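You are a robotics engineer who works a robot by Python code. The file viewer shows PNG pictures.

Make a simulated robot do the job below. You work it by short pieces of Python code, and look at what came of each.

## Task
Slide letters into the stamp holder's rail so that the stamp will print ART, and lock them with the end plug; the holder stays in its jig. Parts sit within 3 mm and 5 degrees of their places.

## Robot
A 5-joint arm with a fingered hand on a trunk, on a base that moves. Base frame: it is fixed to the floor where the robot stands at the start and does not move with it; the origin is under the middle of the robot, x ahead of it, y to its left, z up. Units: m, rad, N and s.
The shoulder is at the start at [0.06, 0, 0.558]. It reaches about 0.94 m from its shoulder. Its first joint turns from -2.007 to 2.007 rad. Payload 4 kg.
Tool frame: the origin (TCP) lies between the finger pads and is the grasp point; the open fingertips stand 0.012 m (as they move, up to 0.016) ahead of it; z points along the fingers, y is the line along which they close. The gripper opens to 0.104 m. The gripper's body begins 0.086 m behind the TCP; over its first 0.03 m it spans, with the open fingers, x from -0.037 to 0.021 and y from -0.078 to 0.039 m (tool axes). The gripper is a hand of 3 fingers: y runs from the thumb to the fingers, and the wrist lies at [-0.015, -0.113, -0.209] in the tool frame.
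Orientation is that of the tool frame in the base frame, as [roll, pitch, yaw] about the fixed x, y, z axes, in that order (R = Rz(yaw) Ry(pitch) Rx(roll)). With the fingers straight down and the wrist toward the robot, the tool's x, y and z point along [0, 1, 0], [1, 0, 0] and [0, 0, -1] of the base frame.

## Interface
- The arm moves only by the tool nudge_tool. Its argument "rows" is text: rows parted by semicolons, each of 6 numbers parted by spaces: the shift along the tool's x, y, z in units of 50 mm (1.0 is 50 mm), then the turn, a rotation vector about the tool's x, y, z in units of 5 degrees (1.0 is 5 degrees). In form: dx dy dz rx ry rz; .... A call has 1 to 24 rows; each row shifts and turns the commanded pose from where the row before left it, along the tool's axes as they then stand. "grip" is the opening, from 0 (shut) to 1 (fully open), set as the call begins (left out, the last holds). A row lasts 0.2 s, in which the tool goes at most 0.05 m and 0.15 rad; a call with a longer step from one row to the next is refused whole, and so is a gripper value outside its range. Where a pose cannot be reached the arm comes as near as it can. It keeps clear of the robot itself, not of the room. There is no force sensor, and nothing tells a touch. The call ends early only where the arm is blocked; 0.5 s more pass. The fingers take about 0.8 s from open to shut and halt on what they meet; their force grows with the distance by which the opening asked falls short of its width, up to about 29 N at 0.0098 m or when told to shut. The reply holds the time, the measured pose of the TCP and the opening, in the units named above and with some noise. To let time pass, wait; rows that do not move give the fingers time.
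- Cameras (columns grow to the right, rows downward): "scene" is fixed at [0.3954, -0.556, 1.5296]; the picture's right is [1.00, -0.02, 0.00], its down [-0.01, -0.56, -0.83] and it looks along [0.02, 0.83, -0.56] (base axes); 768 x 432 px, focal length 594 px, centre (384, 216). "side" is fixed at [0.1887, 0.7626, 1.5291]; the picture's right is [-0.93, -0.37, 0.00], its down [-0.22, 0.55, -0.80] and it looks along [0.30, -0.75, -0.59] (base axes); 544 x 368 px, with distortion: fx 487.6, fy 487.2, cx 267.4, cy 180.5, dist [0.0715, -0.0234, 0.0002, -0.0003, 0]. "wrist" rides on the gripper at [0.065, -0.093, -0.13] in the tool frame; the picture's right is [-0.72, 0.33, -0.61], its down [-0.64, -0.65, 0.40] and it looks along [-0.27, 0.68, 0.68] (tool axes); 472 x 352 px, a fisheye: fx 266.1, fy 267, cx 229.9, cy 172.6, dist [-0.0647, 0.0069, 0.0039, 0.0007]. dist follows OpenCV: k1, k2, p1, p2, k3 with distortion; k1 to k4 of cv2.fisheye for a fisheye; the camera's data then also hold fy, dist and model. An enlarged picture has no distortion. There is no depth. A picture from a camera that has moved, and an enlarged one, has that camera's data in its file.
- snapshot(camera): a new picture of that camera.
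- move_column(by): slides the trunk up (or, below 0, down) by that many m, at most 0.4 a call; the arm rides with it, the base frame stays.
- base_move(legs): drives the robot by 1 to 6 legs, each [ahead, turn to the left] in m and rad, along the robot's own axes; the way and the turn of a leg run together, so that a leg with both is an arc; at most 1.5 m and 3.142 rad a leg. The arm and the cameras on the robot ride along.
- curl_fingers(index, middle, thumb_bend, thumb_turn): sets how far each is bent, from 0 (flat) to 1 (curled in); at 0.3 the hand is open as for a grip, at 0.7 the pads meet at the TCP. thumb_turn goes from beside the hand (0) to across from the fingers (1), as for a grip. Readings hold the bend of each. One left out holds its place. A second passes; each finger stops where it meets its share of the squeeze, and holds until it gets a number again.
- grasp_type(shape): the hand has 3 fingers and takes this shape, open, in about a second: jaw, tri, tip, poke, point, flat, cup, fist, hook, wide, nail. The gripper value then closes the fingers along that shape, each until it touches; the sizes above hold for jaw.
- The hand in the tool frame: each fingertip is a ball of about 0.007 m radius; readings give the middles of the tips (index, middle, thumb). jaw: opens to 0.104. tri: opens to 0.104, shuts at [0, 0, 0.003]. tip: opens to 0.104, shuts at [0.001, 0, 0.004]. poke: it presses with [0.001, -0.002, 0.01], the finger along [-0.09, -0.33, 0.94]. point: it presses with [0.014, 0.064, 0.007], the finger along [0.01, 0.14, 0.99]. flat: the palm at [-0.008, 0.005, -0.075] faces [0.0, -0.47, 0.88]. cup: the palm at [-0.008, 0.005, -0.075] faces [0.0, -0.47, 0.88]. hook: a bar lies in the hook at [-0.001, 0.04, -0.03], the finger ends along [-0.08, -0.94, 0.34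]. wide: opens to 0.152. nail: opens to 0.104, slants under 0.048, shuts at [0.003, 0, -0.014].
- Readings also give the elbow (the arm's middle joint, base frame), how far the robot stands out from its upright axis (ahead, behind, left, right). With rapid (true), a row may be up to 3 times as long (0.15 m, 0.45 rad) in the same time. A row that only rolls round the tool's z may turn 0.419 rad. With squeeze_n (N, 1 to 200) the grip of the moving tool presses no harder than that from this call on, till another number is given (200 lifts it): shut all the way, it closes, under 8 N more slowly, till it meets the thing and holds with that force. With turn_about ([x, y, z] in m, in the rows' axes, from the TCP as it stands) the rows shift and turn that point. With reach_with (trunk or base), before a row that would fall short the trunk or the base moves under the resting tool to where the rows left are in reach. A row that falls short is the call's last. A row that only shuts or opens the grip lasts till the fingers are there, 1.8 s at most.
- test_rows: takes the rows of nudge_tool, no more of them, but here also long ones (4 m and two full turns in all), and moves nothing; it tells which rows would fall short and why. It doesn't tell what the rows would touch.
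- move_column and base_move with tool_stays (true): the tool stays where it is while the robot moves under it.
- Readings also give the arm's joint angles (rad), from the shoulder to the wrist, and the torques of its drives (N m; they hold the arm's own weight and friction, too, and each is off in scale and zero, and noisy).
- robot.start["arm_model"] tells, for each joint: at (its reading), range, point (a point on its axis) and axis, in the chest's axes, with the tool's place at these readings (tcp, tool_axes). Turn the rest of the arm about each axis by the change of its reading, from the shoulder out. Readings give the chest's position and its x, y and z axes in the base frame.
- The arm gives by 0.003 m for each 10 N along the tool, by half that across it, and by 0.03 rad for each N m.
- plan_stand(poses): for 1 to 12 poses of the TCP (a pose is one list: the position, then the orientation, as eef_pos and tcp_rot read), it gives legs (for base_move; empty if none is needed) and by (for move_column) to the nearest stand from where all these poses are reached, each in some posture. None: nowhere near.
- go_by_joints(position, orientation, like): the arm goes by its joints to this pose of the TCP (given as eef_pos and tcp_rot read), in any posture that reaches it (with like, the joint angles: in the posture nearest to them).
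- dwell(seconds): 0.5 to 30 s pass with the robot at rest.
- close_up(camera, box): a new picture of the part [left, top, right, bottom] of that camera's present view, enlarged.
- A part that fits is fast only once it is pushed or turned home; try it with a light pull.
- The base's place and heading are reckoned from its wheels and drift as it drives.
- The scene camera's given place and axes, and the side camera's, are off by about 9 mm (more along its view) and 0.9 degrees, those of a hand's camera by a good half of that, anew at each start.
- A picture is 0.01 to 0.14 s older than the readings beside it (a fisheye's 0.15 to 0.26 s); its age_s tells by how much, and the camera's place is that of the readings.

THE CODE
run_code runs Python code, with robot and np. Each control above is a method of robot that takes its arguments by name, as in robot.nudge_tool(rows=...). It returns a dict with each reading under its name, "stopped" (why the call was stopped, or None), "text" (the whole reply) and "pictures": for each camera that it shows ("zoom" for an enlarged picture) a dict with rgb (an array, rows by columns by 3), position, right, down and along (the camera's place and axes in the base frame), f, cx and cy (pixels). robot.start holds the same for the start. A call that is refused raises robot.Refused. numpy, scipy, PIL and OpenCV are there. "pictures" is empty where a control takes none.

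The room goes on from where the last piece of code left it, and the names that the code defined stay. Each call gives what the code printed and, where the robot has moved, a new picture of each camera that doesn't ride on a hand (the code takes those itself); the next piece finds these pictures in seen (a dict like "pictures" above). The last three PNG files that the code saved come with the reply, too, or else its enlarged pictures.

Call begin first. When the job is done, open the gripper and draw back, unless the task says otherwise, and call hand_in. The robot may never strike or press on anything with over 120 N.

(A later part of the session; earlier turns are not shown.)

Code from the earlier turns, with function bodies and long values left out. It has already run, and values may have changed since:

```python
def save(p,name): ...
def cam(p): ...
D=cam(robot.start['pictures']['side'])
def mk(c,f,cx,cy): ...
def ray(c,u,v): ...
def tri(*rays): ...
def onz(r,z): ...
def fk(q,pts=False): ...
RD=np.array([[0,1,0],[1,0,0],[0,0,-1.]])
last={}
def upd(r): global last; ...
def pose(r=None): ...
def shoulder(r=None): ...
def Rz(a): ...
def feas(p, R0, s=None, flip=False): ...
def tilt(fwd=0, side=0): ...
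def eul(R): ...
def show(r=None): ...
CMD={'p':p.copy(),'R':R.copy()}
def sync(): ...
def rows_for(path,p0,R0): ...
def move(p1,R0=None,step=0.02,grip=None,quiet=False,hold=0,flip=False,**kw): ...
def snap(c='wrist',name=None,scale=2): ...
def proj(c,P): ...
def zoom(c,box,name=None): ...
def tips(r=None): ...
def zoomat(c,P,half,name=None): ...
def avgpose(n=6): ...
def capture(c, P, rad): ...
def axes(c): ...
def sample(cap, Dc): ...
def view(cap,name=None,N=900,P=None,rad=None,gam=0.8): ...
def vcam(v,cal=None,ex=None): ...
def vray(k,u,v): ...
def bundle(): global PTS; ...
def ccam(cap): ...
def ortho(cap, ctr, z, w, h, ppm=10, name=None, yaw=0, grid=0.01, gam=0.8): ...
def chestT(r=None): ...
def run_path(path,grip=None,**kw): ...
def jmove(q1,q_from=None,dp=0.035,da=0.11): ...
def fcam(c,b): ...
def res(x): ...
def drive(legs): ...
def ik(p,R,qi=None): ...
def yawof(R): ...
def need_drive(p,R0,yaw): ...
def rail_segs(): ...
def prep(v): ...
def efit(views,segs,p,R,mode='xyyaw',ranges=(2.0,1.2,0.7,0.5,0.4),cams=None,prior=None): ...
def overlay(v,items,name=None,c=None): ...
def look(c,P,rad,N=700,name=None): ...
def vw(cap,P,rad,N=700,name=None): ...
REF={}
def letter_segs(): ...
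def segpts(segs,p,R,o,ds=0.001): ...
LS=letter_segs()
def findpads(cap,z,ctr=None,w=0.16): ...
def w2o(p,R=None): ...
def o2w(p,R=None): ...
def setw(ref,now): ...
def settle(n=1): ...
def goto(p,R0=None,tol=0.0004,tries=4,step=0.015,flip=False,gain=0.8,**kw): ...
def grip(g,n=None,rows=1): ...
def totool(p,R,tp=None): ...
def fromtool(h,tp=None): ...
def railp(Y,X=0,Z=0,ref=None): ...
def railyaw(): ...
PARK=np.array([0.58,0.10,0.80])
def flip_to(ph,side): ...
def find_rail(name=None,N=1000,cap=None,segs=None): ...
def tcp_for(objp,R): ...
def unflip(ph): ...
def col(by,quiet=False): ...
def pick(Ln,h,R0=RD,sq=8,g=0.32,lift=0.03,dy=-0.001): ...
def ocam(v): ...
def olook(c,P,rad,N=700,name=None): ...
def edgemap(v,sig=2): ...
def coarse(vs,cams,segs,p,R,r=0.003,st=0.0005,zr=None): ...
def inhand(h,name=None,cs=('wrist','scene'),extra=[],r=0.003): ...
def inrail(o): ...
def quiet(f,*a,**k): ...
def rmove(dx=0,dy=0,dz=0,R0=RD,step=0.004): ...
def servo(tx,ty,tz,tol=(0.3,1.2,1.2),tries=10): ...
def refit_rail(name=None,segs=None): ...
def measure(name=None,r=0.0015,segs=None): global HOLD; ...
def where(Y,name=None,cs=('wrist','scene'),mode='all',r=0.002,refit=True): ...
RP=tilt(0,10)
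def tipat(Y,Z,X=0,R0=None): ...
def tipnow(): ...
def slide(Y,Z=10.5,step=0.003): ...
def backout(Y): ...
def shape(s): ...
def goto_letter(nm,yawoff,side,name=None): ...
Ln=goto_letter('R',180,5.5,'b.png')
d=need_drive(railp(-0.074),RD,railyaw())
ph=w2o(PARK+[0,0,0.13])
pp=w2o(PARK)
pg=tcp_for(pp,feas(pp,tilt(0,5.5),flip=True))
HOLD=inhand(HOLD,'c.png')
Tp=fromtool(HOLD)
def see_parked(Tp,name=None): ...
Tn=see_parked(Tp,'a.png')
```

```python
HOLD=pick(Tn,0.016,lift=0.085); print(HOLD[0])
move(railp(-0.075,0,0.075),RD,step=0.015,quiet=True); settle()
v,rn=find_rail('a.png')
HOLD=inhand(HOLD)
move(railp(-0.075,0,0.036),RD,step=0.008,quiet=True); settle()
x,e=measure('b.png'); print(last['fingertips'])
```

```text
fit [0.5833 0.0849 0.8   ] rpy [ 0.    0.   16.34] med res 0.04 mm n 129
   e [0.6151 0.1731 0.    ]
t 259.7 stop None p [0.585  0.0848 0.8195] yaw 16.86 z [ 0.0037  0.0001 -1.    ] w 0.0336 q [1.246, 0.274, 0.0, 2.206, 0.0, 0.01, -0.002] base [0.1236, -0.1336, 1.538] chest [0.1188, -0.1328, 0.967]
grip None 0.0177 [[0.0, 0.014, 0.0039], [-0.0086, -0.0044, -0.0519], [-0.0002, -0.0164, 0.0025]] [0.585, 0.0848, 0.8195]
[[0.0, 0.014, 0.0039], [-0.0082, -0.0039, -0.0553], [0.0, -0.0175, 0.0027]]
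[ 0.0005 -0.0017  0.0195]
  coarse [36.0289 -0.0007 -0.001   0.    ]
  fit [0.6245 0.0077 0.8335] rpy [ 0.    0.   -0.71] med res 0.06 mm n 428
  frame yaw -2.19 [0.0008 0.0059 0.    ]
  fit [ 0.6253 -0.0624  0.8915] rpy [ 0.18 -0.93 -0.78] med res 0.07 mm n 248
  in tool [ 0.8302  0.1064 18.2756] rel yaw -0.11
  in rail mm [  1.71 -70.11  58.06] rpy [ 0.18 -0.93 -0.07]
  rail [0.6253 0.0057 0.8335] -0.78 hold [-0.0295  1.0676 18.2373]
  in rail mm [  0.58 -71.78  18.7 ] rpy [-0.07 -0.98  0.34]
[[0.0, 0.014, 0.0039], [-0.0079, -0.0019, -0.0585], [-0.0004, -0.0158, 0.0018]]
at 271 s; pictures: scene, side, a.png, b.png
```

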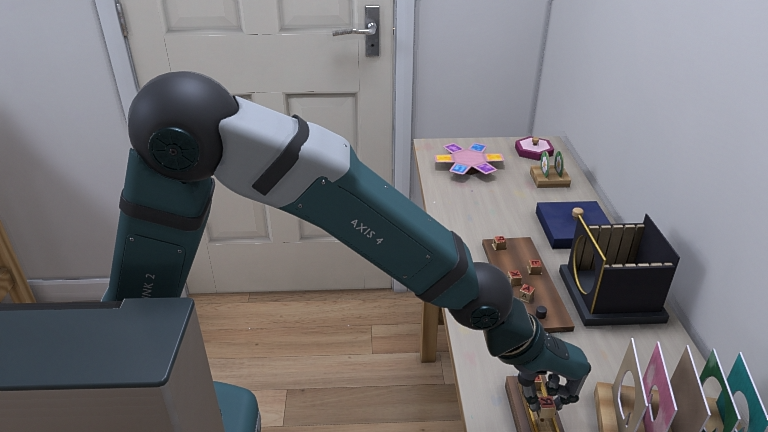

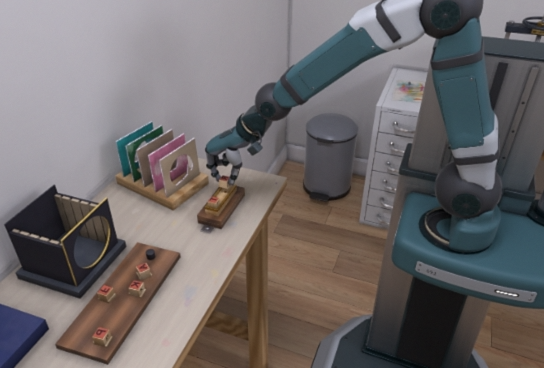

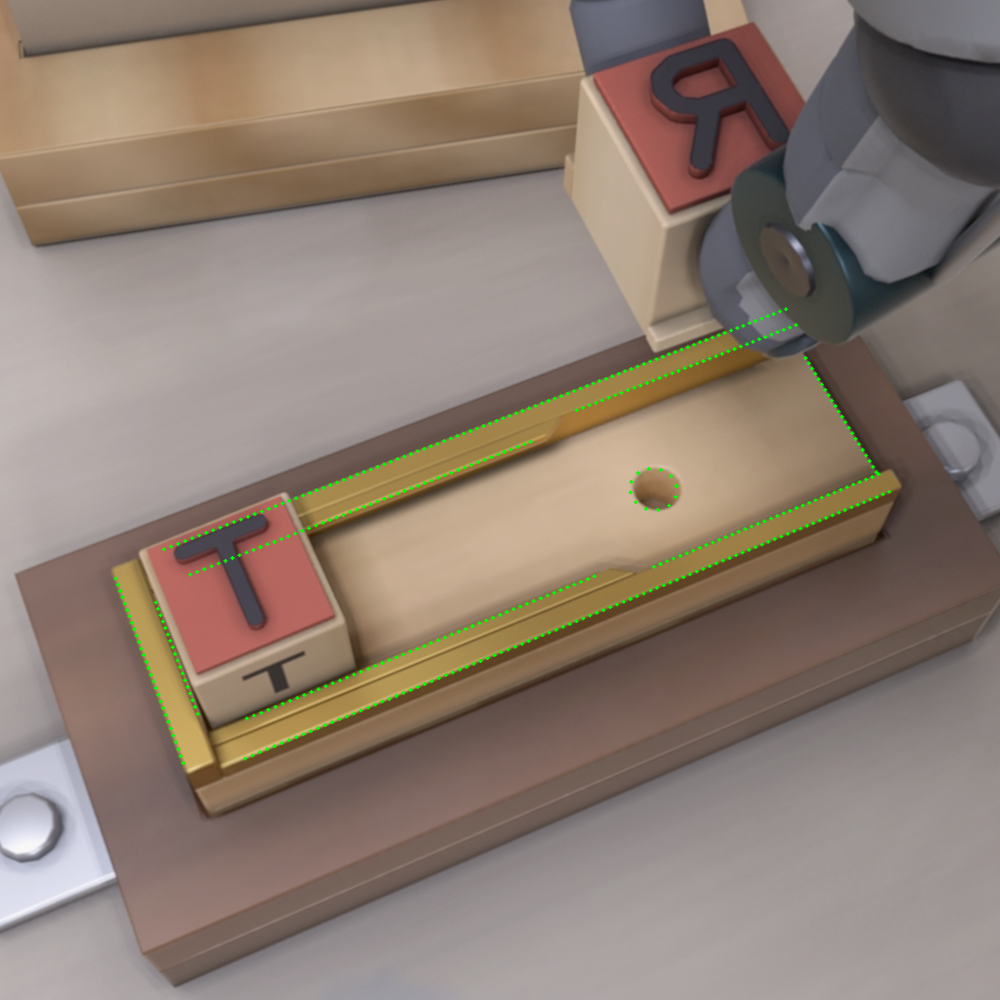

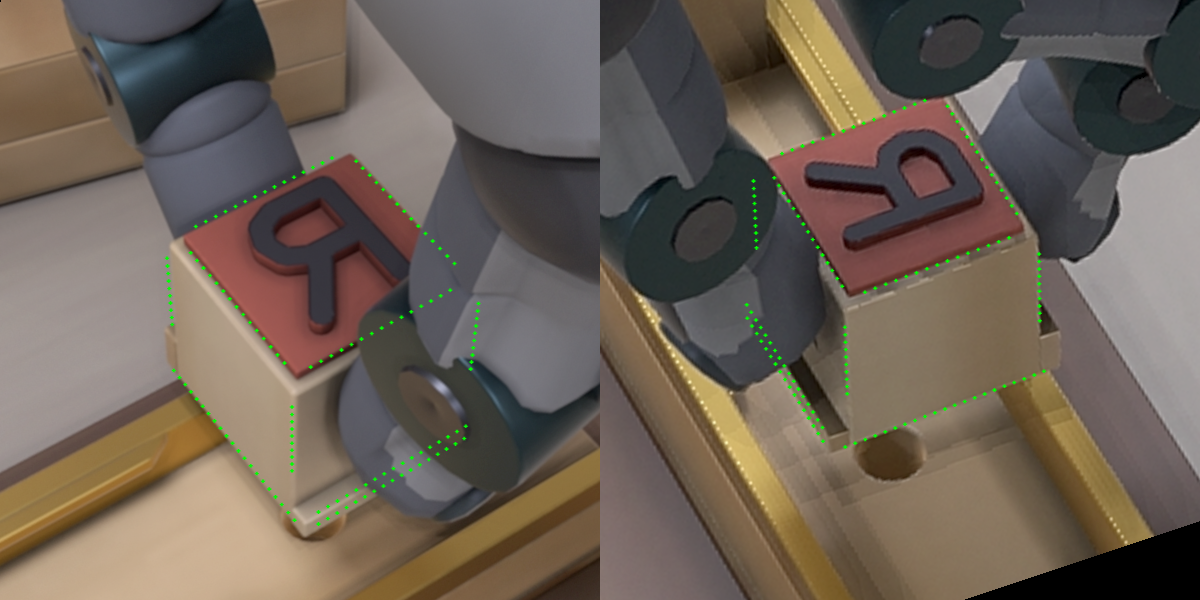

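```python
def vservo(t,lo,hi,tries=8):
    x,e=quiet(measure)
    for i in range(tries):
        print('   ',x.round(2),e.round(1))
        if ((x>=lo)&(x<=hi)).all(): return x,e,True
        d=np.array(t)-x; rmove(*(d*np.where(abs(d)>2,0.9,0.6))); x,e=quiet(measure)
    return x,e,False
def lower_in():
    x,e,ok=vservo([-0.5,-75,10.5],[-1.1,-78,8.5],[0.0,-73,12.5])
    if not ok or abs(e[2])>2.5: return False
    col((5.9-x[2])/1000); settle(); x,e=quiet(measure); print('mid',x.round(2),e.round(1))
    if x[2]>7.0: col((5.7-x[2])/1000); settle(); x,e=quiet(measure); print('mid',x.round(2),e.round(1))
    for i in range(5):
        if x[0]>-0.1 or x[2]>7.2: break
        rmove(dx=0.55); x,e=quiet(measure); print('across',x.round(2),e.round(1))
    if not(-0.2<x[0]<1.0 and x[2]<7.2): return False
    col((2.5-x[2])/1000); settle(); x,e=measure('a.png')
    return x[2]<3.8
print(lower_in()); print(last['fingertips'],last['joint torques'])
```

```text
[  0.58 -71.72  18.64] [-0.  -0.9  0.4]
    [  0.67 -74.76  10.93] [-0.3  2.3 -1.3]
    [ -0.41 -75.04  11.28] [-0.2  2.2 -1.3]
mid [ -0.32 -74.99   5.23] [-0.4  2.3 -1.1]
across [ -0.34 -74.97   5.26] [-0.4  2.4 -0.9]
across [  0.21 -75.07   5.36] [-0.2  2.7 -0.8]
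  rail [0.6238 0.0072 0.8335] -0.78 hold [ 0.3724 -1.5439 19.5118]
  in rail mm [ -0.15 -74.91   2.53] rpy [ 0.71  2.87 -0.3 ]
True
[[-0.0005, 0.0152, 0.004], [-0.0079, -0.0019, -0.0585], [0.0004, -0.0157, 0.0028]] [0.27, -11.73, 0.25, -6.16, 0.02, -0.7, 0.02]
at 277 s; pictures: scene, side, a.png
```

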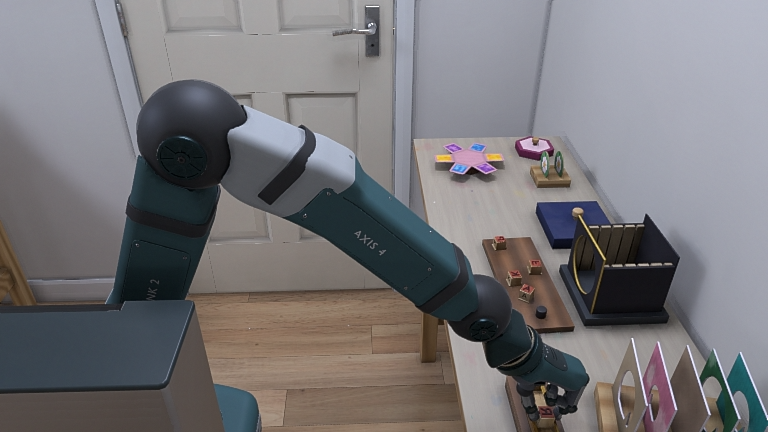

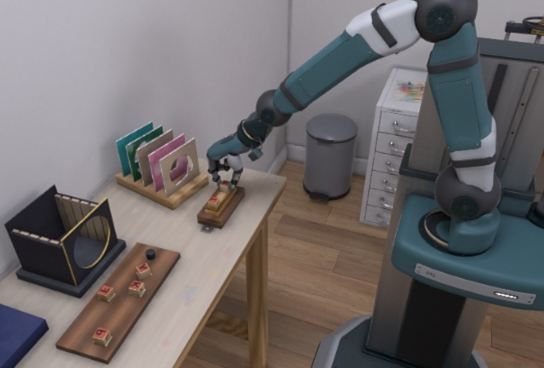

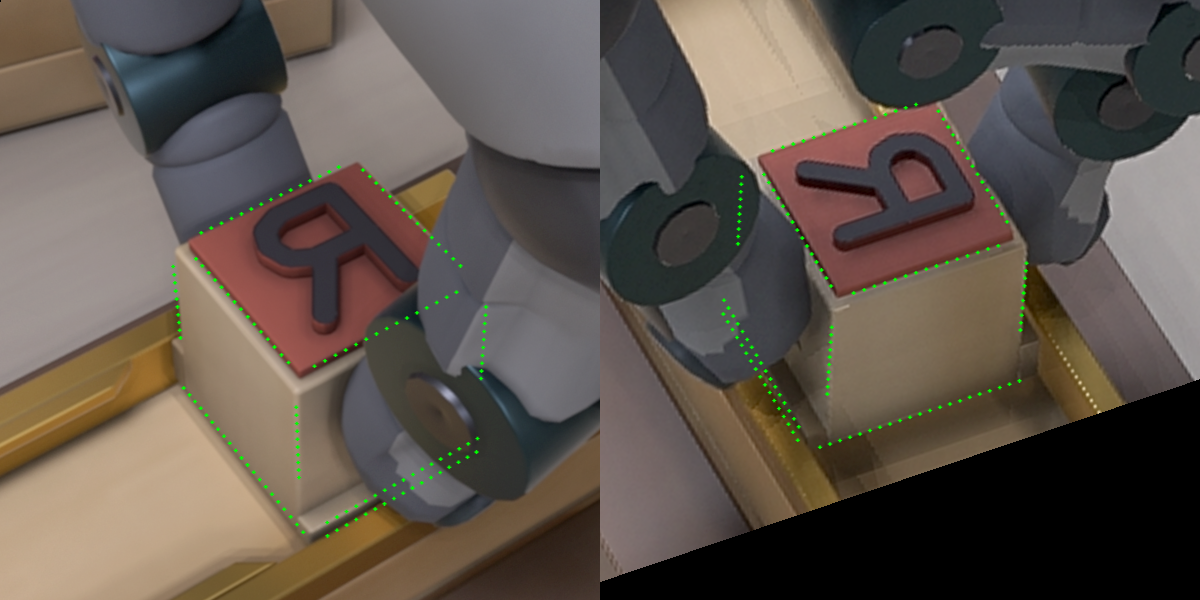

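```python
col(-0.002); settle(); x,e=measure()
assert x[2]<2.0
grip(0.33)
move(CMD['p']+[0,0,0.045],RD,step=0.008,quiet=True); settle()
x,e=where(-75,'a.png')
```

```text
rail [0.6249 0.0068 0.8335] -0.78 hold [ 0.2522  0.0585 18.3406]
  in rail mm [ -0.5  -75.19   1.  ] rpy [0.01 3.39 0.  ]
grip None 0.0338 [[-0.0001, 0.0252, 0.0039], [-0.009, -0.0033, -0.0492], [0.0006, -0.0254, 0.0026]] [0.6229, -0.0689, 0.8517]
  in rail mm [  0.34 -75.13   0.41] rpy [ 0.06 -0.41  0.26]
at 281 s; pictures: scene, side, a.png
```

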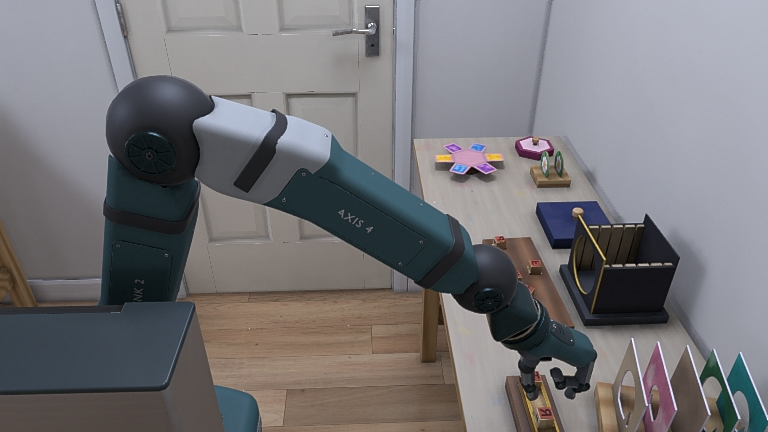

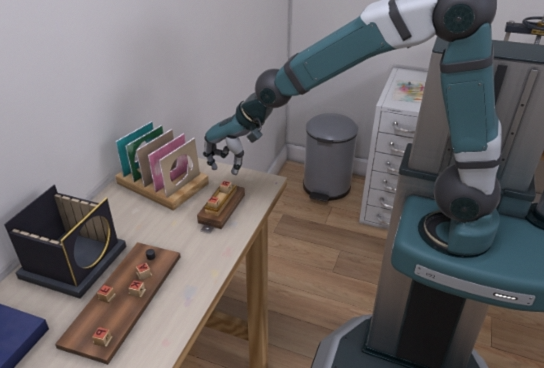

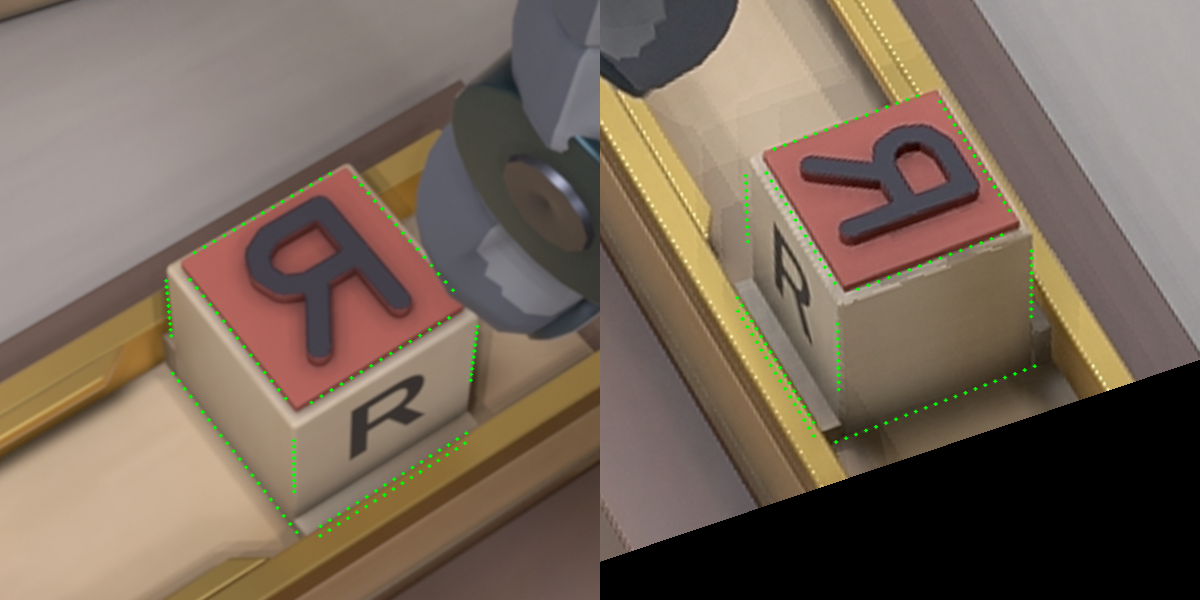

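```python
def to_push():
    move(w2o([0.56,-0.03,0.98]),RD,step=0.02,quiet=True); shape('poke'); settle()
    move(tipat(-97,60),RP,step=0.02,quiet=True); move(tipat(-97,35),RP,step=0.008,quiet=True); settle(); tipnow()
    goto(tipat(-97,11),RP,step=0.005,tol=0.001); tipnow()
to_push()
slide(-80,11); olook('wrist',railp(-0.06,0,0.008),0.035,600,'a.png')
x=tipnow()
if x[1]>-83:
    slide(-50,11); olook('wrist',railp(-0.03,0,0.008),0.045,700,'b.png')
```

```text
tip in rail [  0.4 -94.2  35.8] [0.0025, 0.0, 0.0032] [0.22, -11.39, 0.08, -6.25, 0.02, -0.66, 0.04]
   e [ 1.3178 -1.1953  0.5234]
   e [-1.0822 -0.7953  0.1234]
   e [-0.6822  0.9047 -0.3766]
t 291.8 stop None p [ 0.622  -0.0923  0.8468] yaw -18.18 z [ 0.0564  0.1637 -0.9849] w 0.0001 q [1.63, 0.216, 0.0, 2.171, 0.0, 0.086, 0.284] base [0.1236, -0.1336, 1.538] chest [0.1188, -0.1311, 0.9587]
  tip in rail [ -0.7 -96.1  10.6] [0.0025, 0.0, 0.0032] [0.24, -11.79, 0.02, -5.8, 0.04, -0.64, 0.05]
  tip in rail [ -0.  -79.2  12.5] [0.0025, 0.0, 0.0032] [0.2, -11.49, 0.13, -5.82, 0.04, -0.66, 0.05]
  tip in rail [ -0.  -79.2  12.5] [0.0025, 0.0, 0.0032] [0.2, -11.49, 0.13, -5.82, 0.04, -0.66, 0.05]
  tip in rail [  0.1 -49.   13.1] [0.0025, 0.0, 0.0032] [0.29, -11.83, 0.11, -5.9, 0.03, -0.65, 0.03]
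at 297 s; pictures: scene, side, a.png, b.png
```

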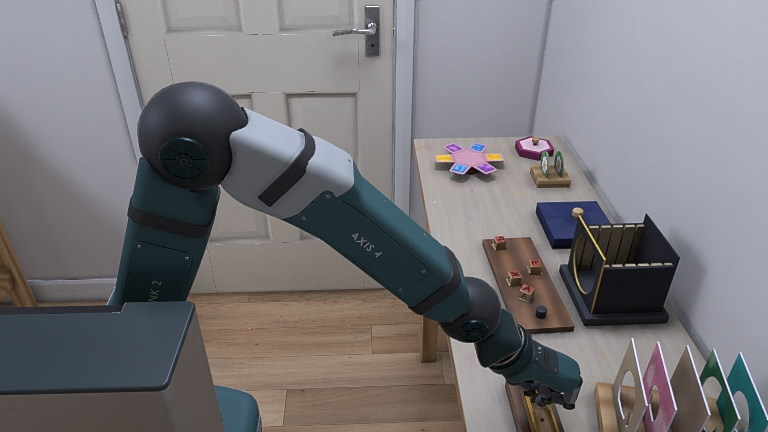

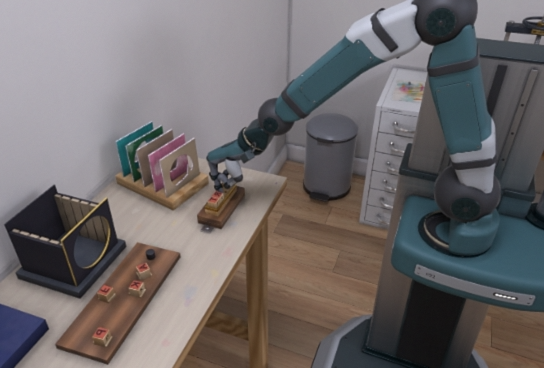

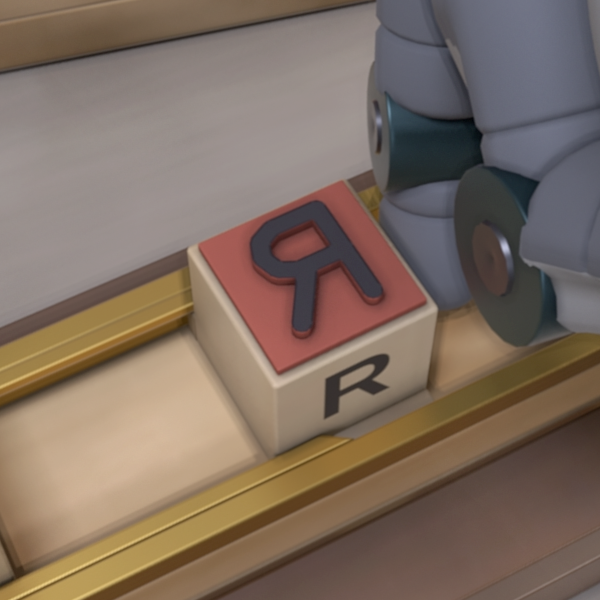

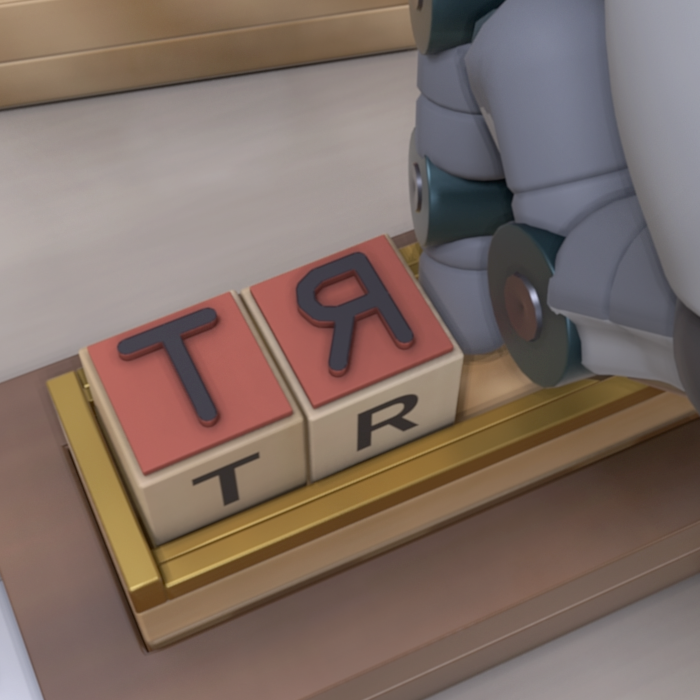

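```python
backout(-50); shape('tip'); grip(0.3)
Dc=fcam('side',D)
foot=onz(ray(Dc,460,288),0.0); print('bench leg',foot)
for z in (0.75,0.8,0.85): print('bench corner',onz(ray(Dc,479,127),z))
p,R=w2o(*REF['A']); d=need_drive(p,tilt(0,-9),np.degrees(eul(R)[2])); print(d, o2w(np.array(last['chest position'])+d*np.array(last['chest axes'][0])))
```

```text
grip None 0.0318 [[0.0008, 0.021, 0.0042], [-0.0093, -0.0036, -0.0481], [0.0001, -0.0228, 0.003]] [0.5603, -0.0136, 0.98]
bench leg [-0.0105 -0.7919  0.    ]
bench corner [ 0.0916 -0.7431  0.75  ]
bench corner [ 0.0977 -0.647   0.8   ]
bench corner [ 0.1038 -0.551   0.85  ]
-0.20044239675750777 [ 0.1246 -0.3329  0.9587]
at 304 s; pictures: scene, side
```

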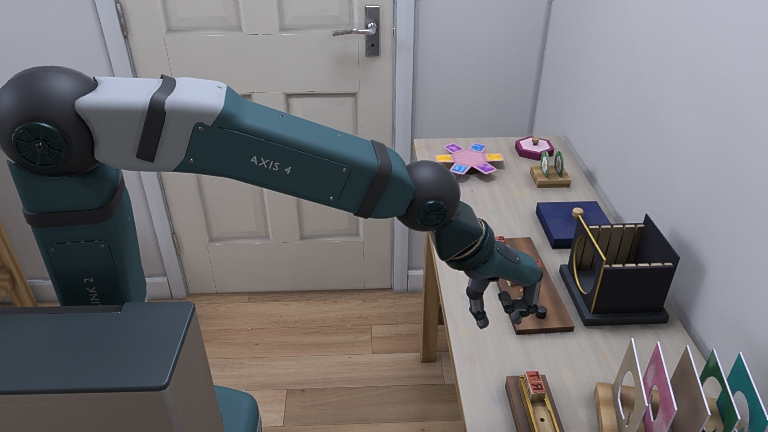

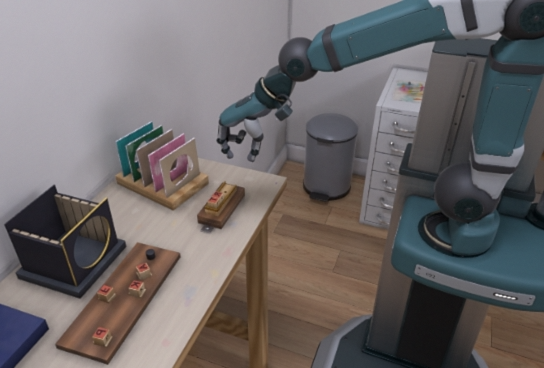

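```python
print('leg top',tri(ray(Dc,487,140),(foot,np.array([0,0,1.]))))
move(w2o([0.56,0.15,1.0]),RD,step=0.03,quiet=True)
drive([[-0.12,0]])
snap('side','a.png')
```

```text
leg top (array([ 0.0217, -0.7946,  0.6803]), [0.0323, 0.0323])
t 306.7 stop None p [0.5636 0.0157 1.0011] yaw 22.87 z [-0.0017  0.0025 -1.    ] w 0.0334 q [1.138, -0.012, 0.0, 1.939, 0.0, 0.571, 0.002] base [0.1148, -0.2497, 1.537] chest [0.1149, -0.2506, 0.9595]
at 307 s; pictures: scene, side, a.png
```

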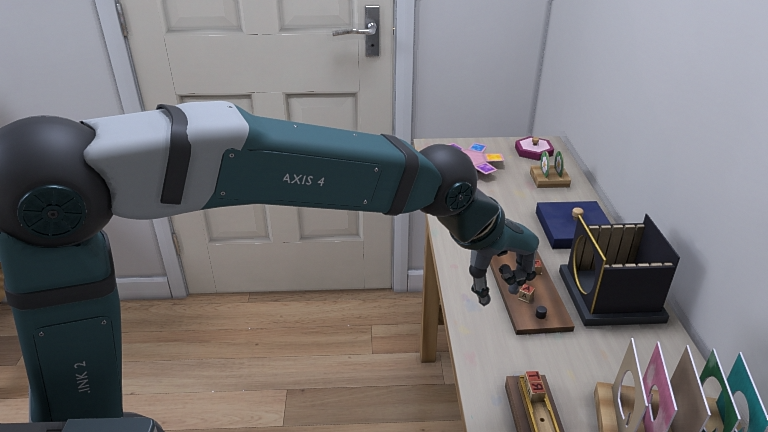

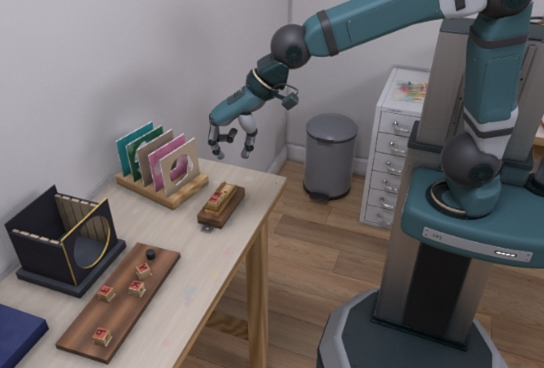

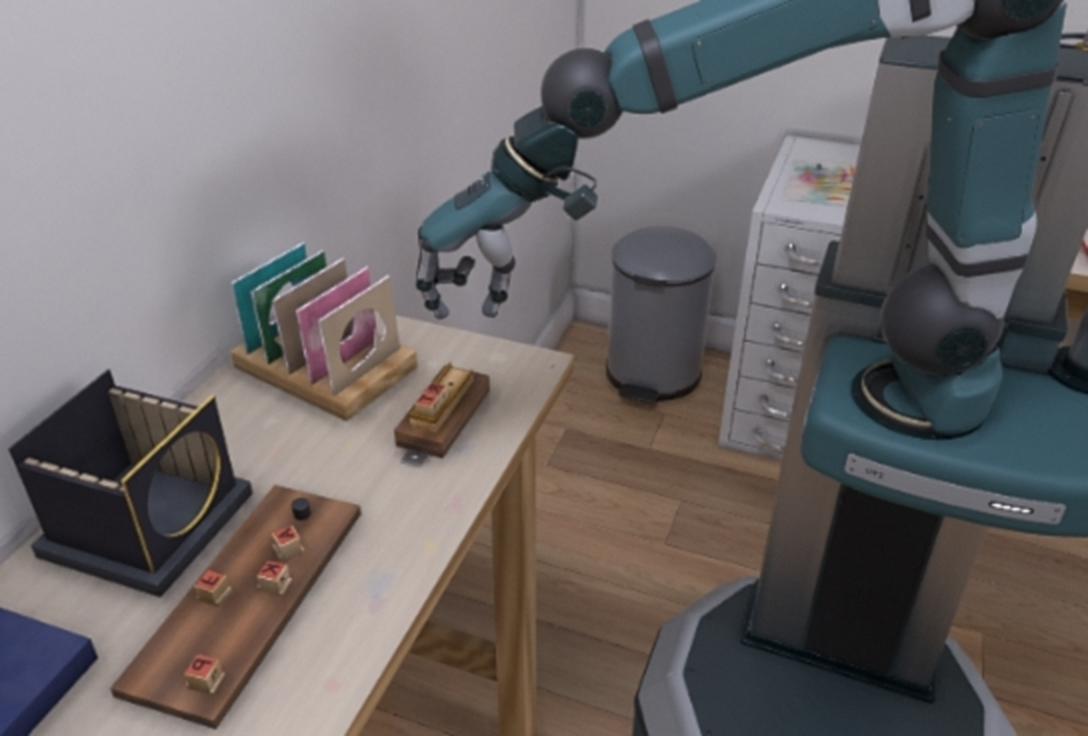

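```python
Ln=goto_letter('A',0,-9,'a.png'); show()
```

```text
drive -0.08087906828155678
t 308.0 stop None p [ 0.5619 -0.0676  1.0004] yaw 22.82 z [-0.0017  0.0025 -1.    ] w 0.0334 q [1.138, -0.012, 0.0, 1.939, 0.0, 0.571, 0.002] base [0.1138, -0.3283, 1.538] chest [0.1132, -0.3333, 0.9591]
  fit [0.678  0.2099 0.8124] rpy [ 0.    0.   52.25] med res 0.06 mm n 145
  frame yaw -1.96 [0.0051 0.0022 0.    ]
hand yaw 51.826945497490506 letter 52.2532521517559
t 312.1 stop None p [0.6455 0.1978 0.9077] yaw 52.8 z [ 0.1226 -0.0987 -0.9875] w 0.0334 q [0.82, 0.698, 0.0, 1.199, 0.0, 0.586, -0.258] base [0.1138, -0.3282, 1.538] chest [0.113, -0.3316, 0.9595]
at 312 s; pictures: scene, side, a.png
```

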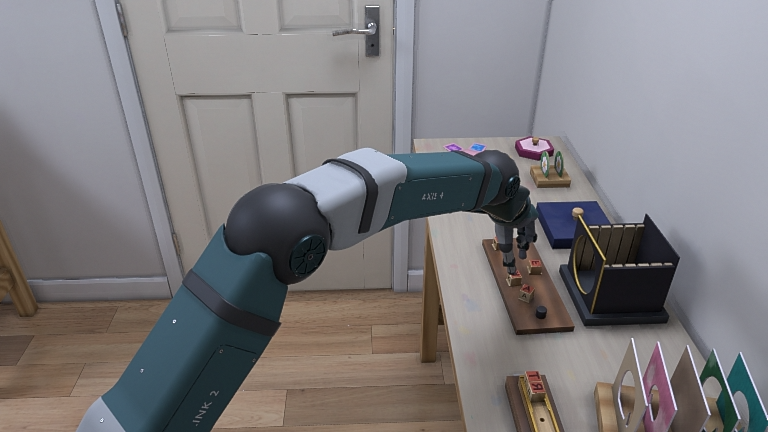

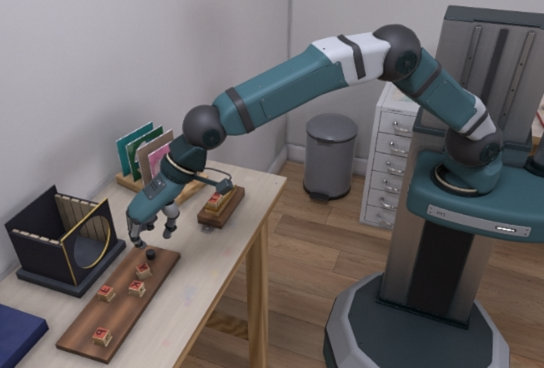

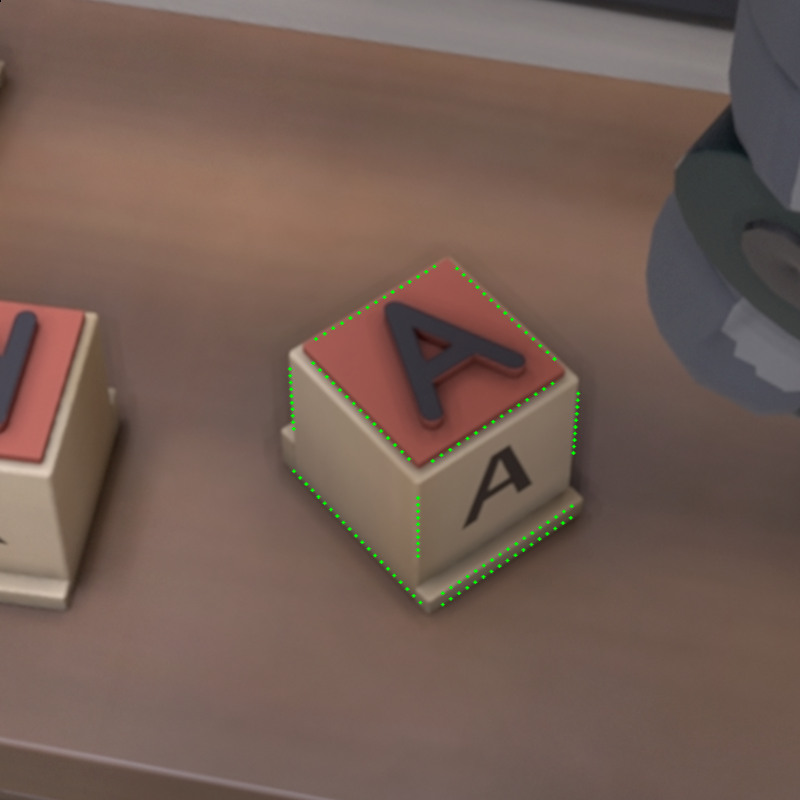

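```python
RA=tilt(0,-9)
HOLD=pick(Ln,0.016,R0=RA,sq=8,g=0.31,lift=0.04); print(HOLD[0])
HOLD=inhand(HOLD,'a.png',cs=('wrist','side'))
```

```text
fit [0.6772 0.2098 0.8124] rpy [ 0.    0.   52.12] med res 0.05 mm n 137
   e [-2.02    0.62    0.7492]
   e [-0.52   -0.08    0.4492]
t 317.0 stop None p [0.6773 0.2105 0.8324] yaw 51.73 z [ 0.1196 -0.0976 -0.988 ] w 0.0344 q [0.836, 0.887, 0.0, 1.084, 0.0, 0.511, -0.255] base [0.1138, -0.3282, 1.538] chest [0.113, -0.3316, 0.9595]
grip None 0.0187 [[0.0012, 0.0133, 0.0045], [-0.009, -0.004, -0.0483], [-0.0006, -0.0178, 0.0029]] [0.6774, 0.2105, 0.8325]
[[0.0, 0.0126, 0.0029], [-0.0091, -0.0025, -0.0529], [-0.0004, -0.0171, 0.0027]]
[ 0.0028 -0.0006  0.0198]
  fit [0.6779 0.2118 0.853 ] rpy [ 0.17 -1.02 53.24] med res 0.06 mm n 265
  in tool [ 4.6186  1.1601 17.1709] rel yaw 1.51
  in rail mm [ 47.4  205.63  19.56] rpy [ 0.17 -1.02 53.71]
at 321 s; pictures: scene, side, a.png
```

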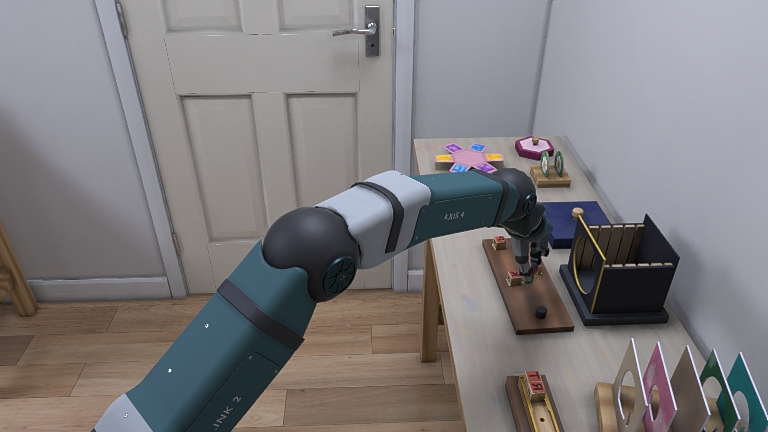

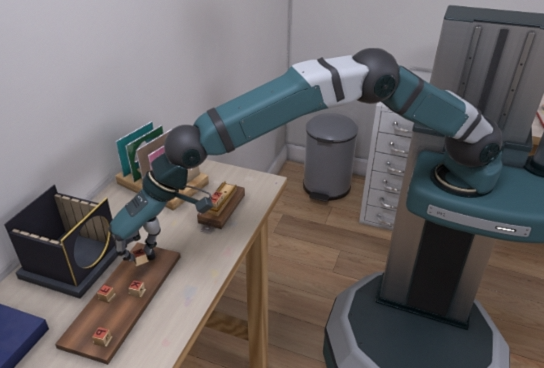

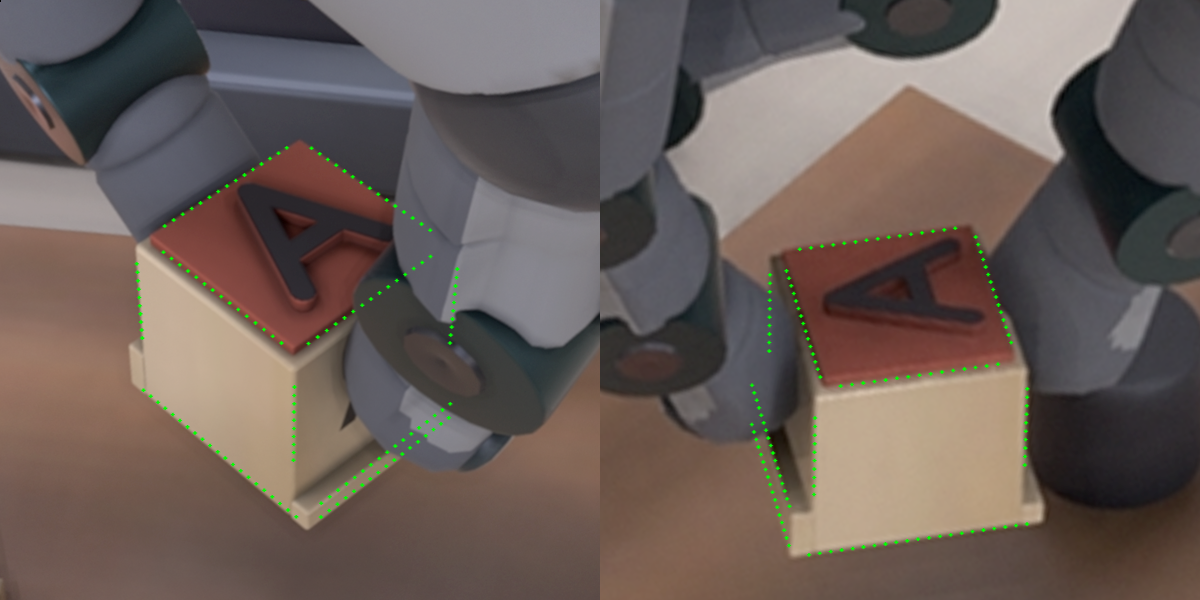

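```python
move(CMD['p']+[-0.01,-0.01,0.06],RA,step=0.012,quiet=True)
move(w2o([0.58,0.10,0.98]),RA,step=0.025,quiet=True)
move(w2o([0.57,-0.15,0.98]),RA,step=0.03,quiet=True)
d=need_drive(railp(-0.075),RA,railyaw()-0.8); print('drive',d); drive([[d,0]])
move(railp(-0.075,-0.03,0.14),RA,step=0.025,quiet=True)
move(railp(-0.075,0,0.08),RA,step=0.015); settle()
v,rn=find_rail('a.png')
HOLD=inhand(HOLD,'b.png')
```

```text
drive 0.3135140364402685
t 328.9 stop None p [0.5821 0.1468 0.9784] yaw 24.13 z [ 0.0638 -0.1438 -0.9875] w 0.0172 q [1.321, -0.063, 0.0, 2.059, 0.0, 0.483, -0.257] base [0.1208, -0.0188, 1.537] chest [0.123, -0.0198, 0.9597]
t 332.6 stop None p [ 0.6299 -0.0697  0.9139] yaw -1.45 z [-0.0003 -0.1515 -0.9885] w 0.0175 q [1.763, 0.141, 0.0, 2.023, 0.0, 0.312, -0.251] base [0.1208, -0.019, 1.537] chest [0.1233, -0.0203, 0.9597]
   err mm [ 1.728  -1.2329  0.4407] deg [ 0.2865 -0.2097 -0.4088]
  coarse [34.3347 -0.0042  0.001   0.    ]
  fit [0.6249 0.0074 0.8335] rpy [ 0.    0.   -0.79] med res 0.06 mm n 421
  frame yaw -2.27 [0.0011 0.0065 0.    ]
  fit [ 0.6274 -0.0679  0.896 ] rpy [ 0.46  1.98 -0.92] med res 0.07 mm n 266
  in tool [ 4.2151 -2.0552 17.6346] rel yaw 0.53
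  in rail mm [  3.6  -75.19  62.56] rpy [ 0.46  1.98 -0.13]
at 333 s; pictures: scene, side, a.png, b.png
```

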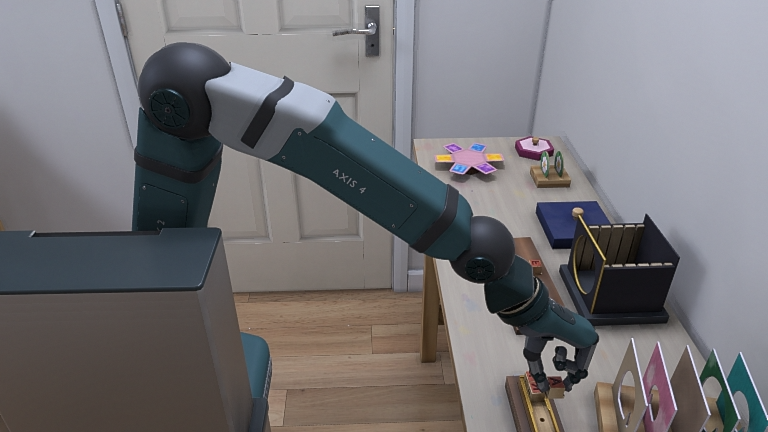

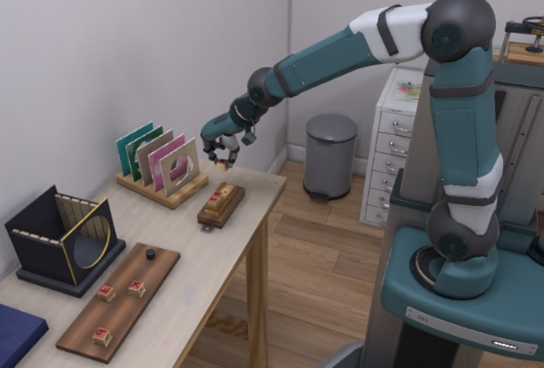

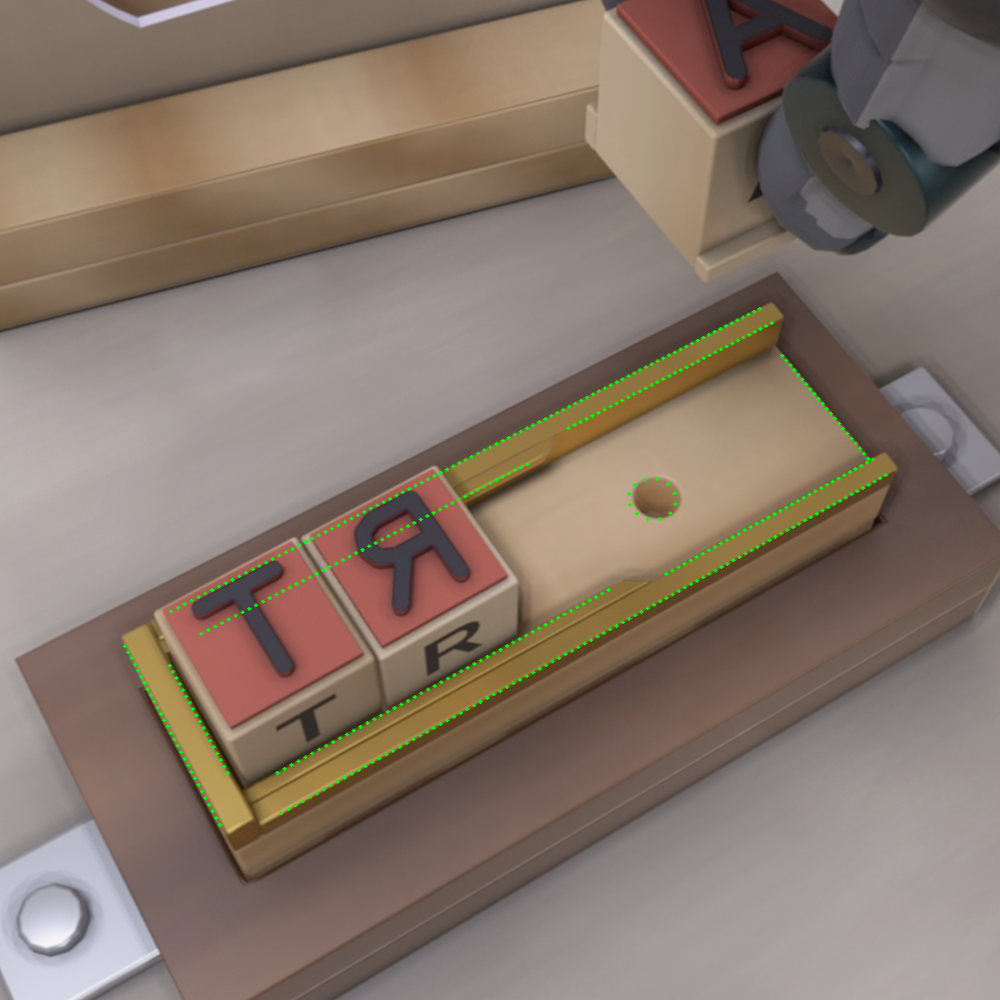

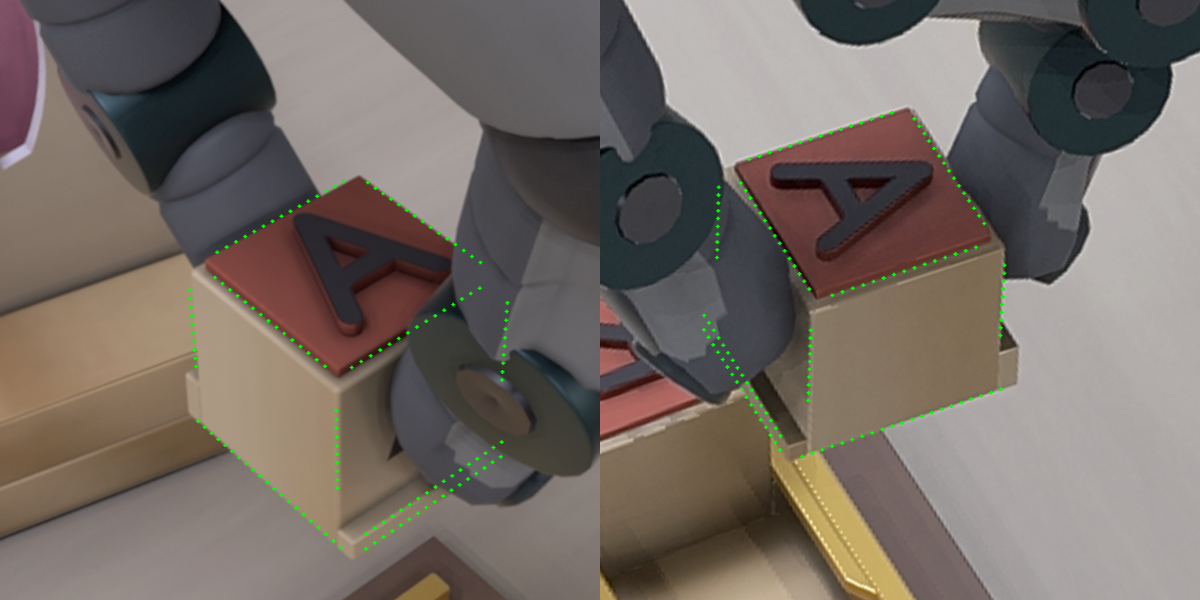

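```python
CUR=RA
def rmove(dx=0,dy=0,dz=0,step=0.004):
    move(CMD['p']+w2o(*REF['rail'])[1]@np.array([dx,dy,dz])/1000,CUR,quiet=True,step=step); settle()
rmove(-3.6,0,-44,step=0.008); x,e=measure('b.png')
print(lower_in()); print(last['fingertips'],last['joint torques'])
```

```text
rail [0.6238 0.0077 0.8335] -0.85 hold [ 4.9323 -2.3543 17.3661]
  in rail mm [  0.84 -73.92  19.12] rpy [ 0.27  2.26 -0.23]
    [  0.82 -73.9   19.11] [ 0.2  2.3 -0.2]
    [ -2.48 -74.92  11.09] [ 0.5  3.8 -1.8]
    [  0.47 -75.22  10.62] [ 0.3  2.3 -0.3]
    [ -0.57 -75.27   9.71] [ 0.3  2.4 -0.2]
mid [ -0.42 -75.26   5.93] [-0.1  1.6 -1.2]
across [ -0.45 -75.25   5.93] [-0.1  1.7 -1.3]
across [  0.15 -75.35   5.86] [-0.3  2.  -0.6]
  rail [0.6248 0.0068 0.8335] -1.17 hold [ 2.9993 -1.3396 16.4416]
  in rail mm [  0.03 -75.7    2.93] rpy [0.31 1.61 1.16]
True
[[0.0009, 0.0136, 0.0045], [-0.0079, -0.0016, -0.0584], [0.0003, -0.0172, 0.0027]] [0.21, -12.14, 0.08, -6.19, -0.02, -0.63, 0.05]
at 343 s; pictures: scene, side, b.png, a.png
```

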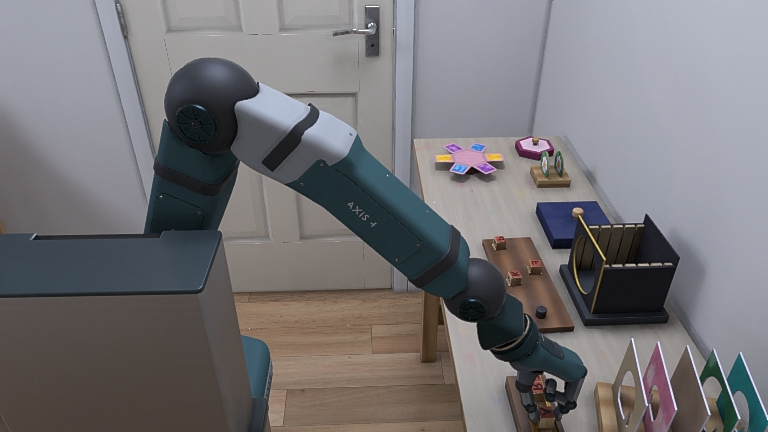

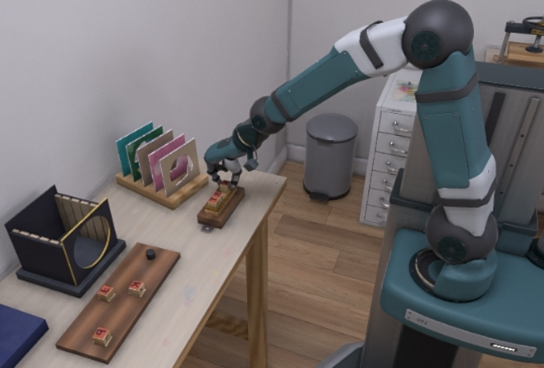

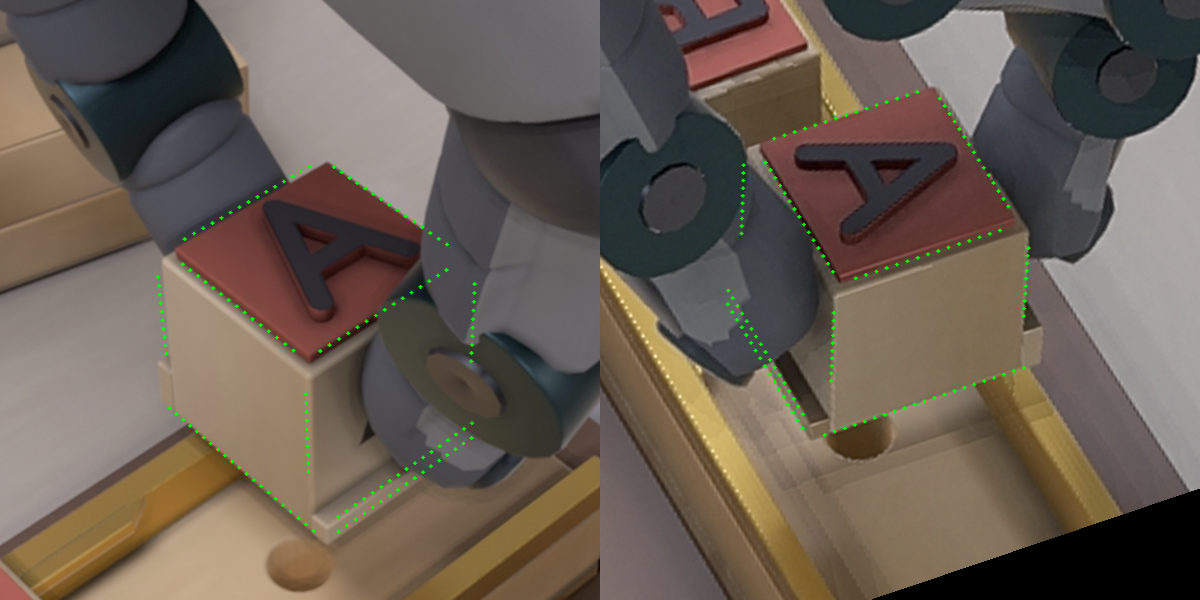

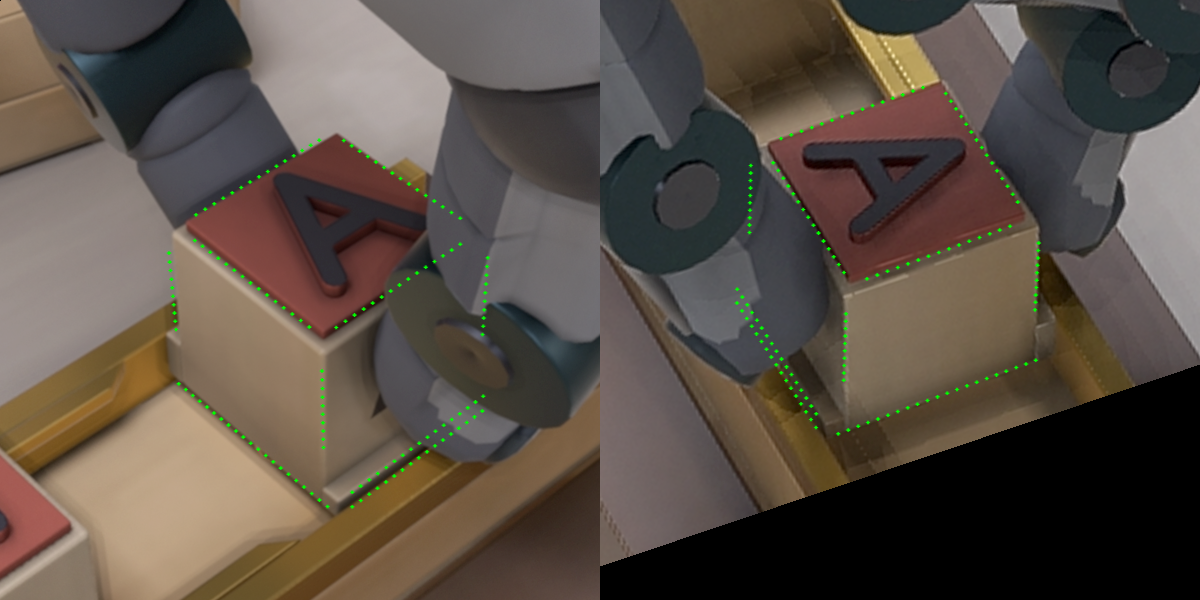

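```python
col(-0.0022); settle(); x,e=measure()
assert x[2]<2.0
grip(0.33)
move(CMD['p']+[0,0,0.05],RA,step=0.008,quiet=True); settle()
x,e=where(-75.5,'a.png')
```

```text
rail [0.6255 0.0078 0.8335] -1.06 hold [ 4.0224 -1.3576 17.9739]
  in rail mm [  0.59 -75.48   0.36] rpy [0.48 0.04 0.36]
grip None 0.035 [[-0.0003, 0.024, 0.0036], [-0.0081, -0.0032, -0.048], [-0.0006, -0.0251, 0.0031]] [0.6261, -0.0689, 0.8519]
  in rail mm [  0.11 -76.1    1.  ] rpy [ 0.35 -0.3   0.59]
at 347 s; pictures: scene, side, a.png
```

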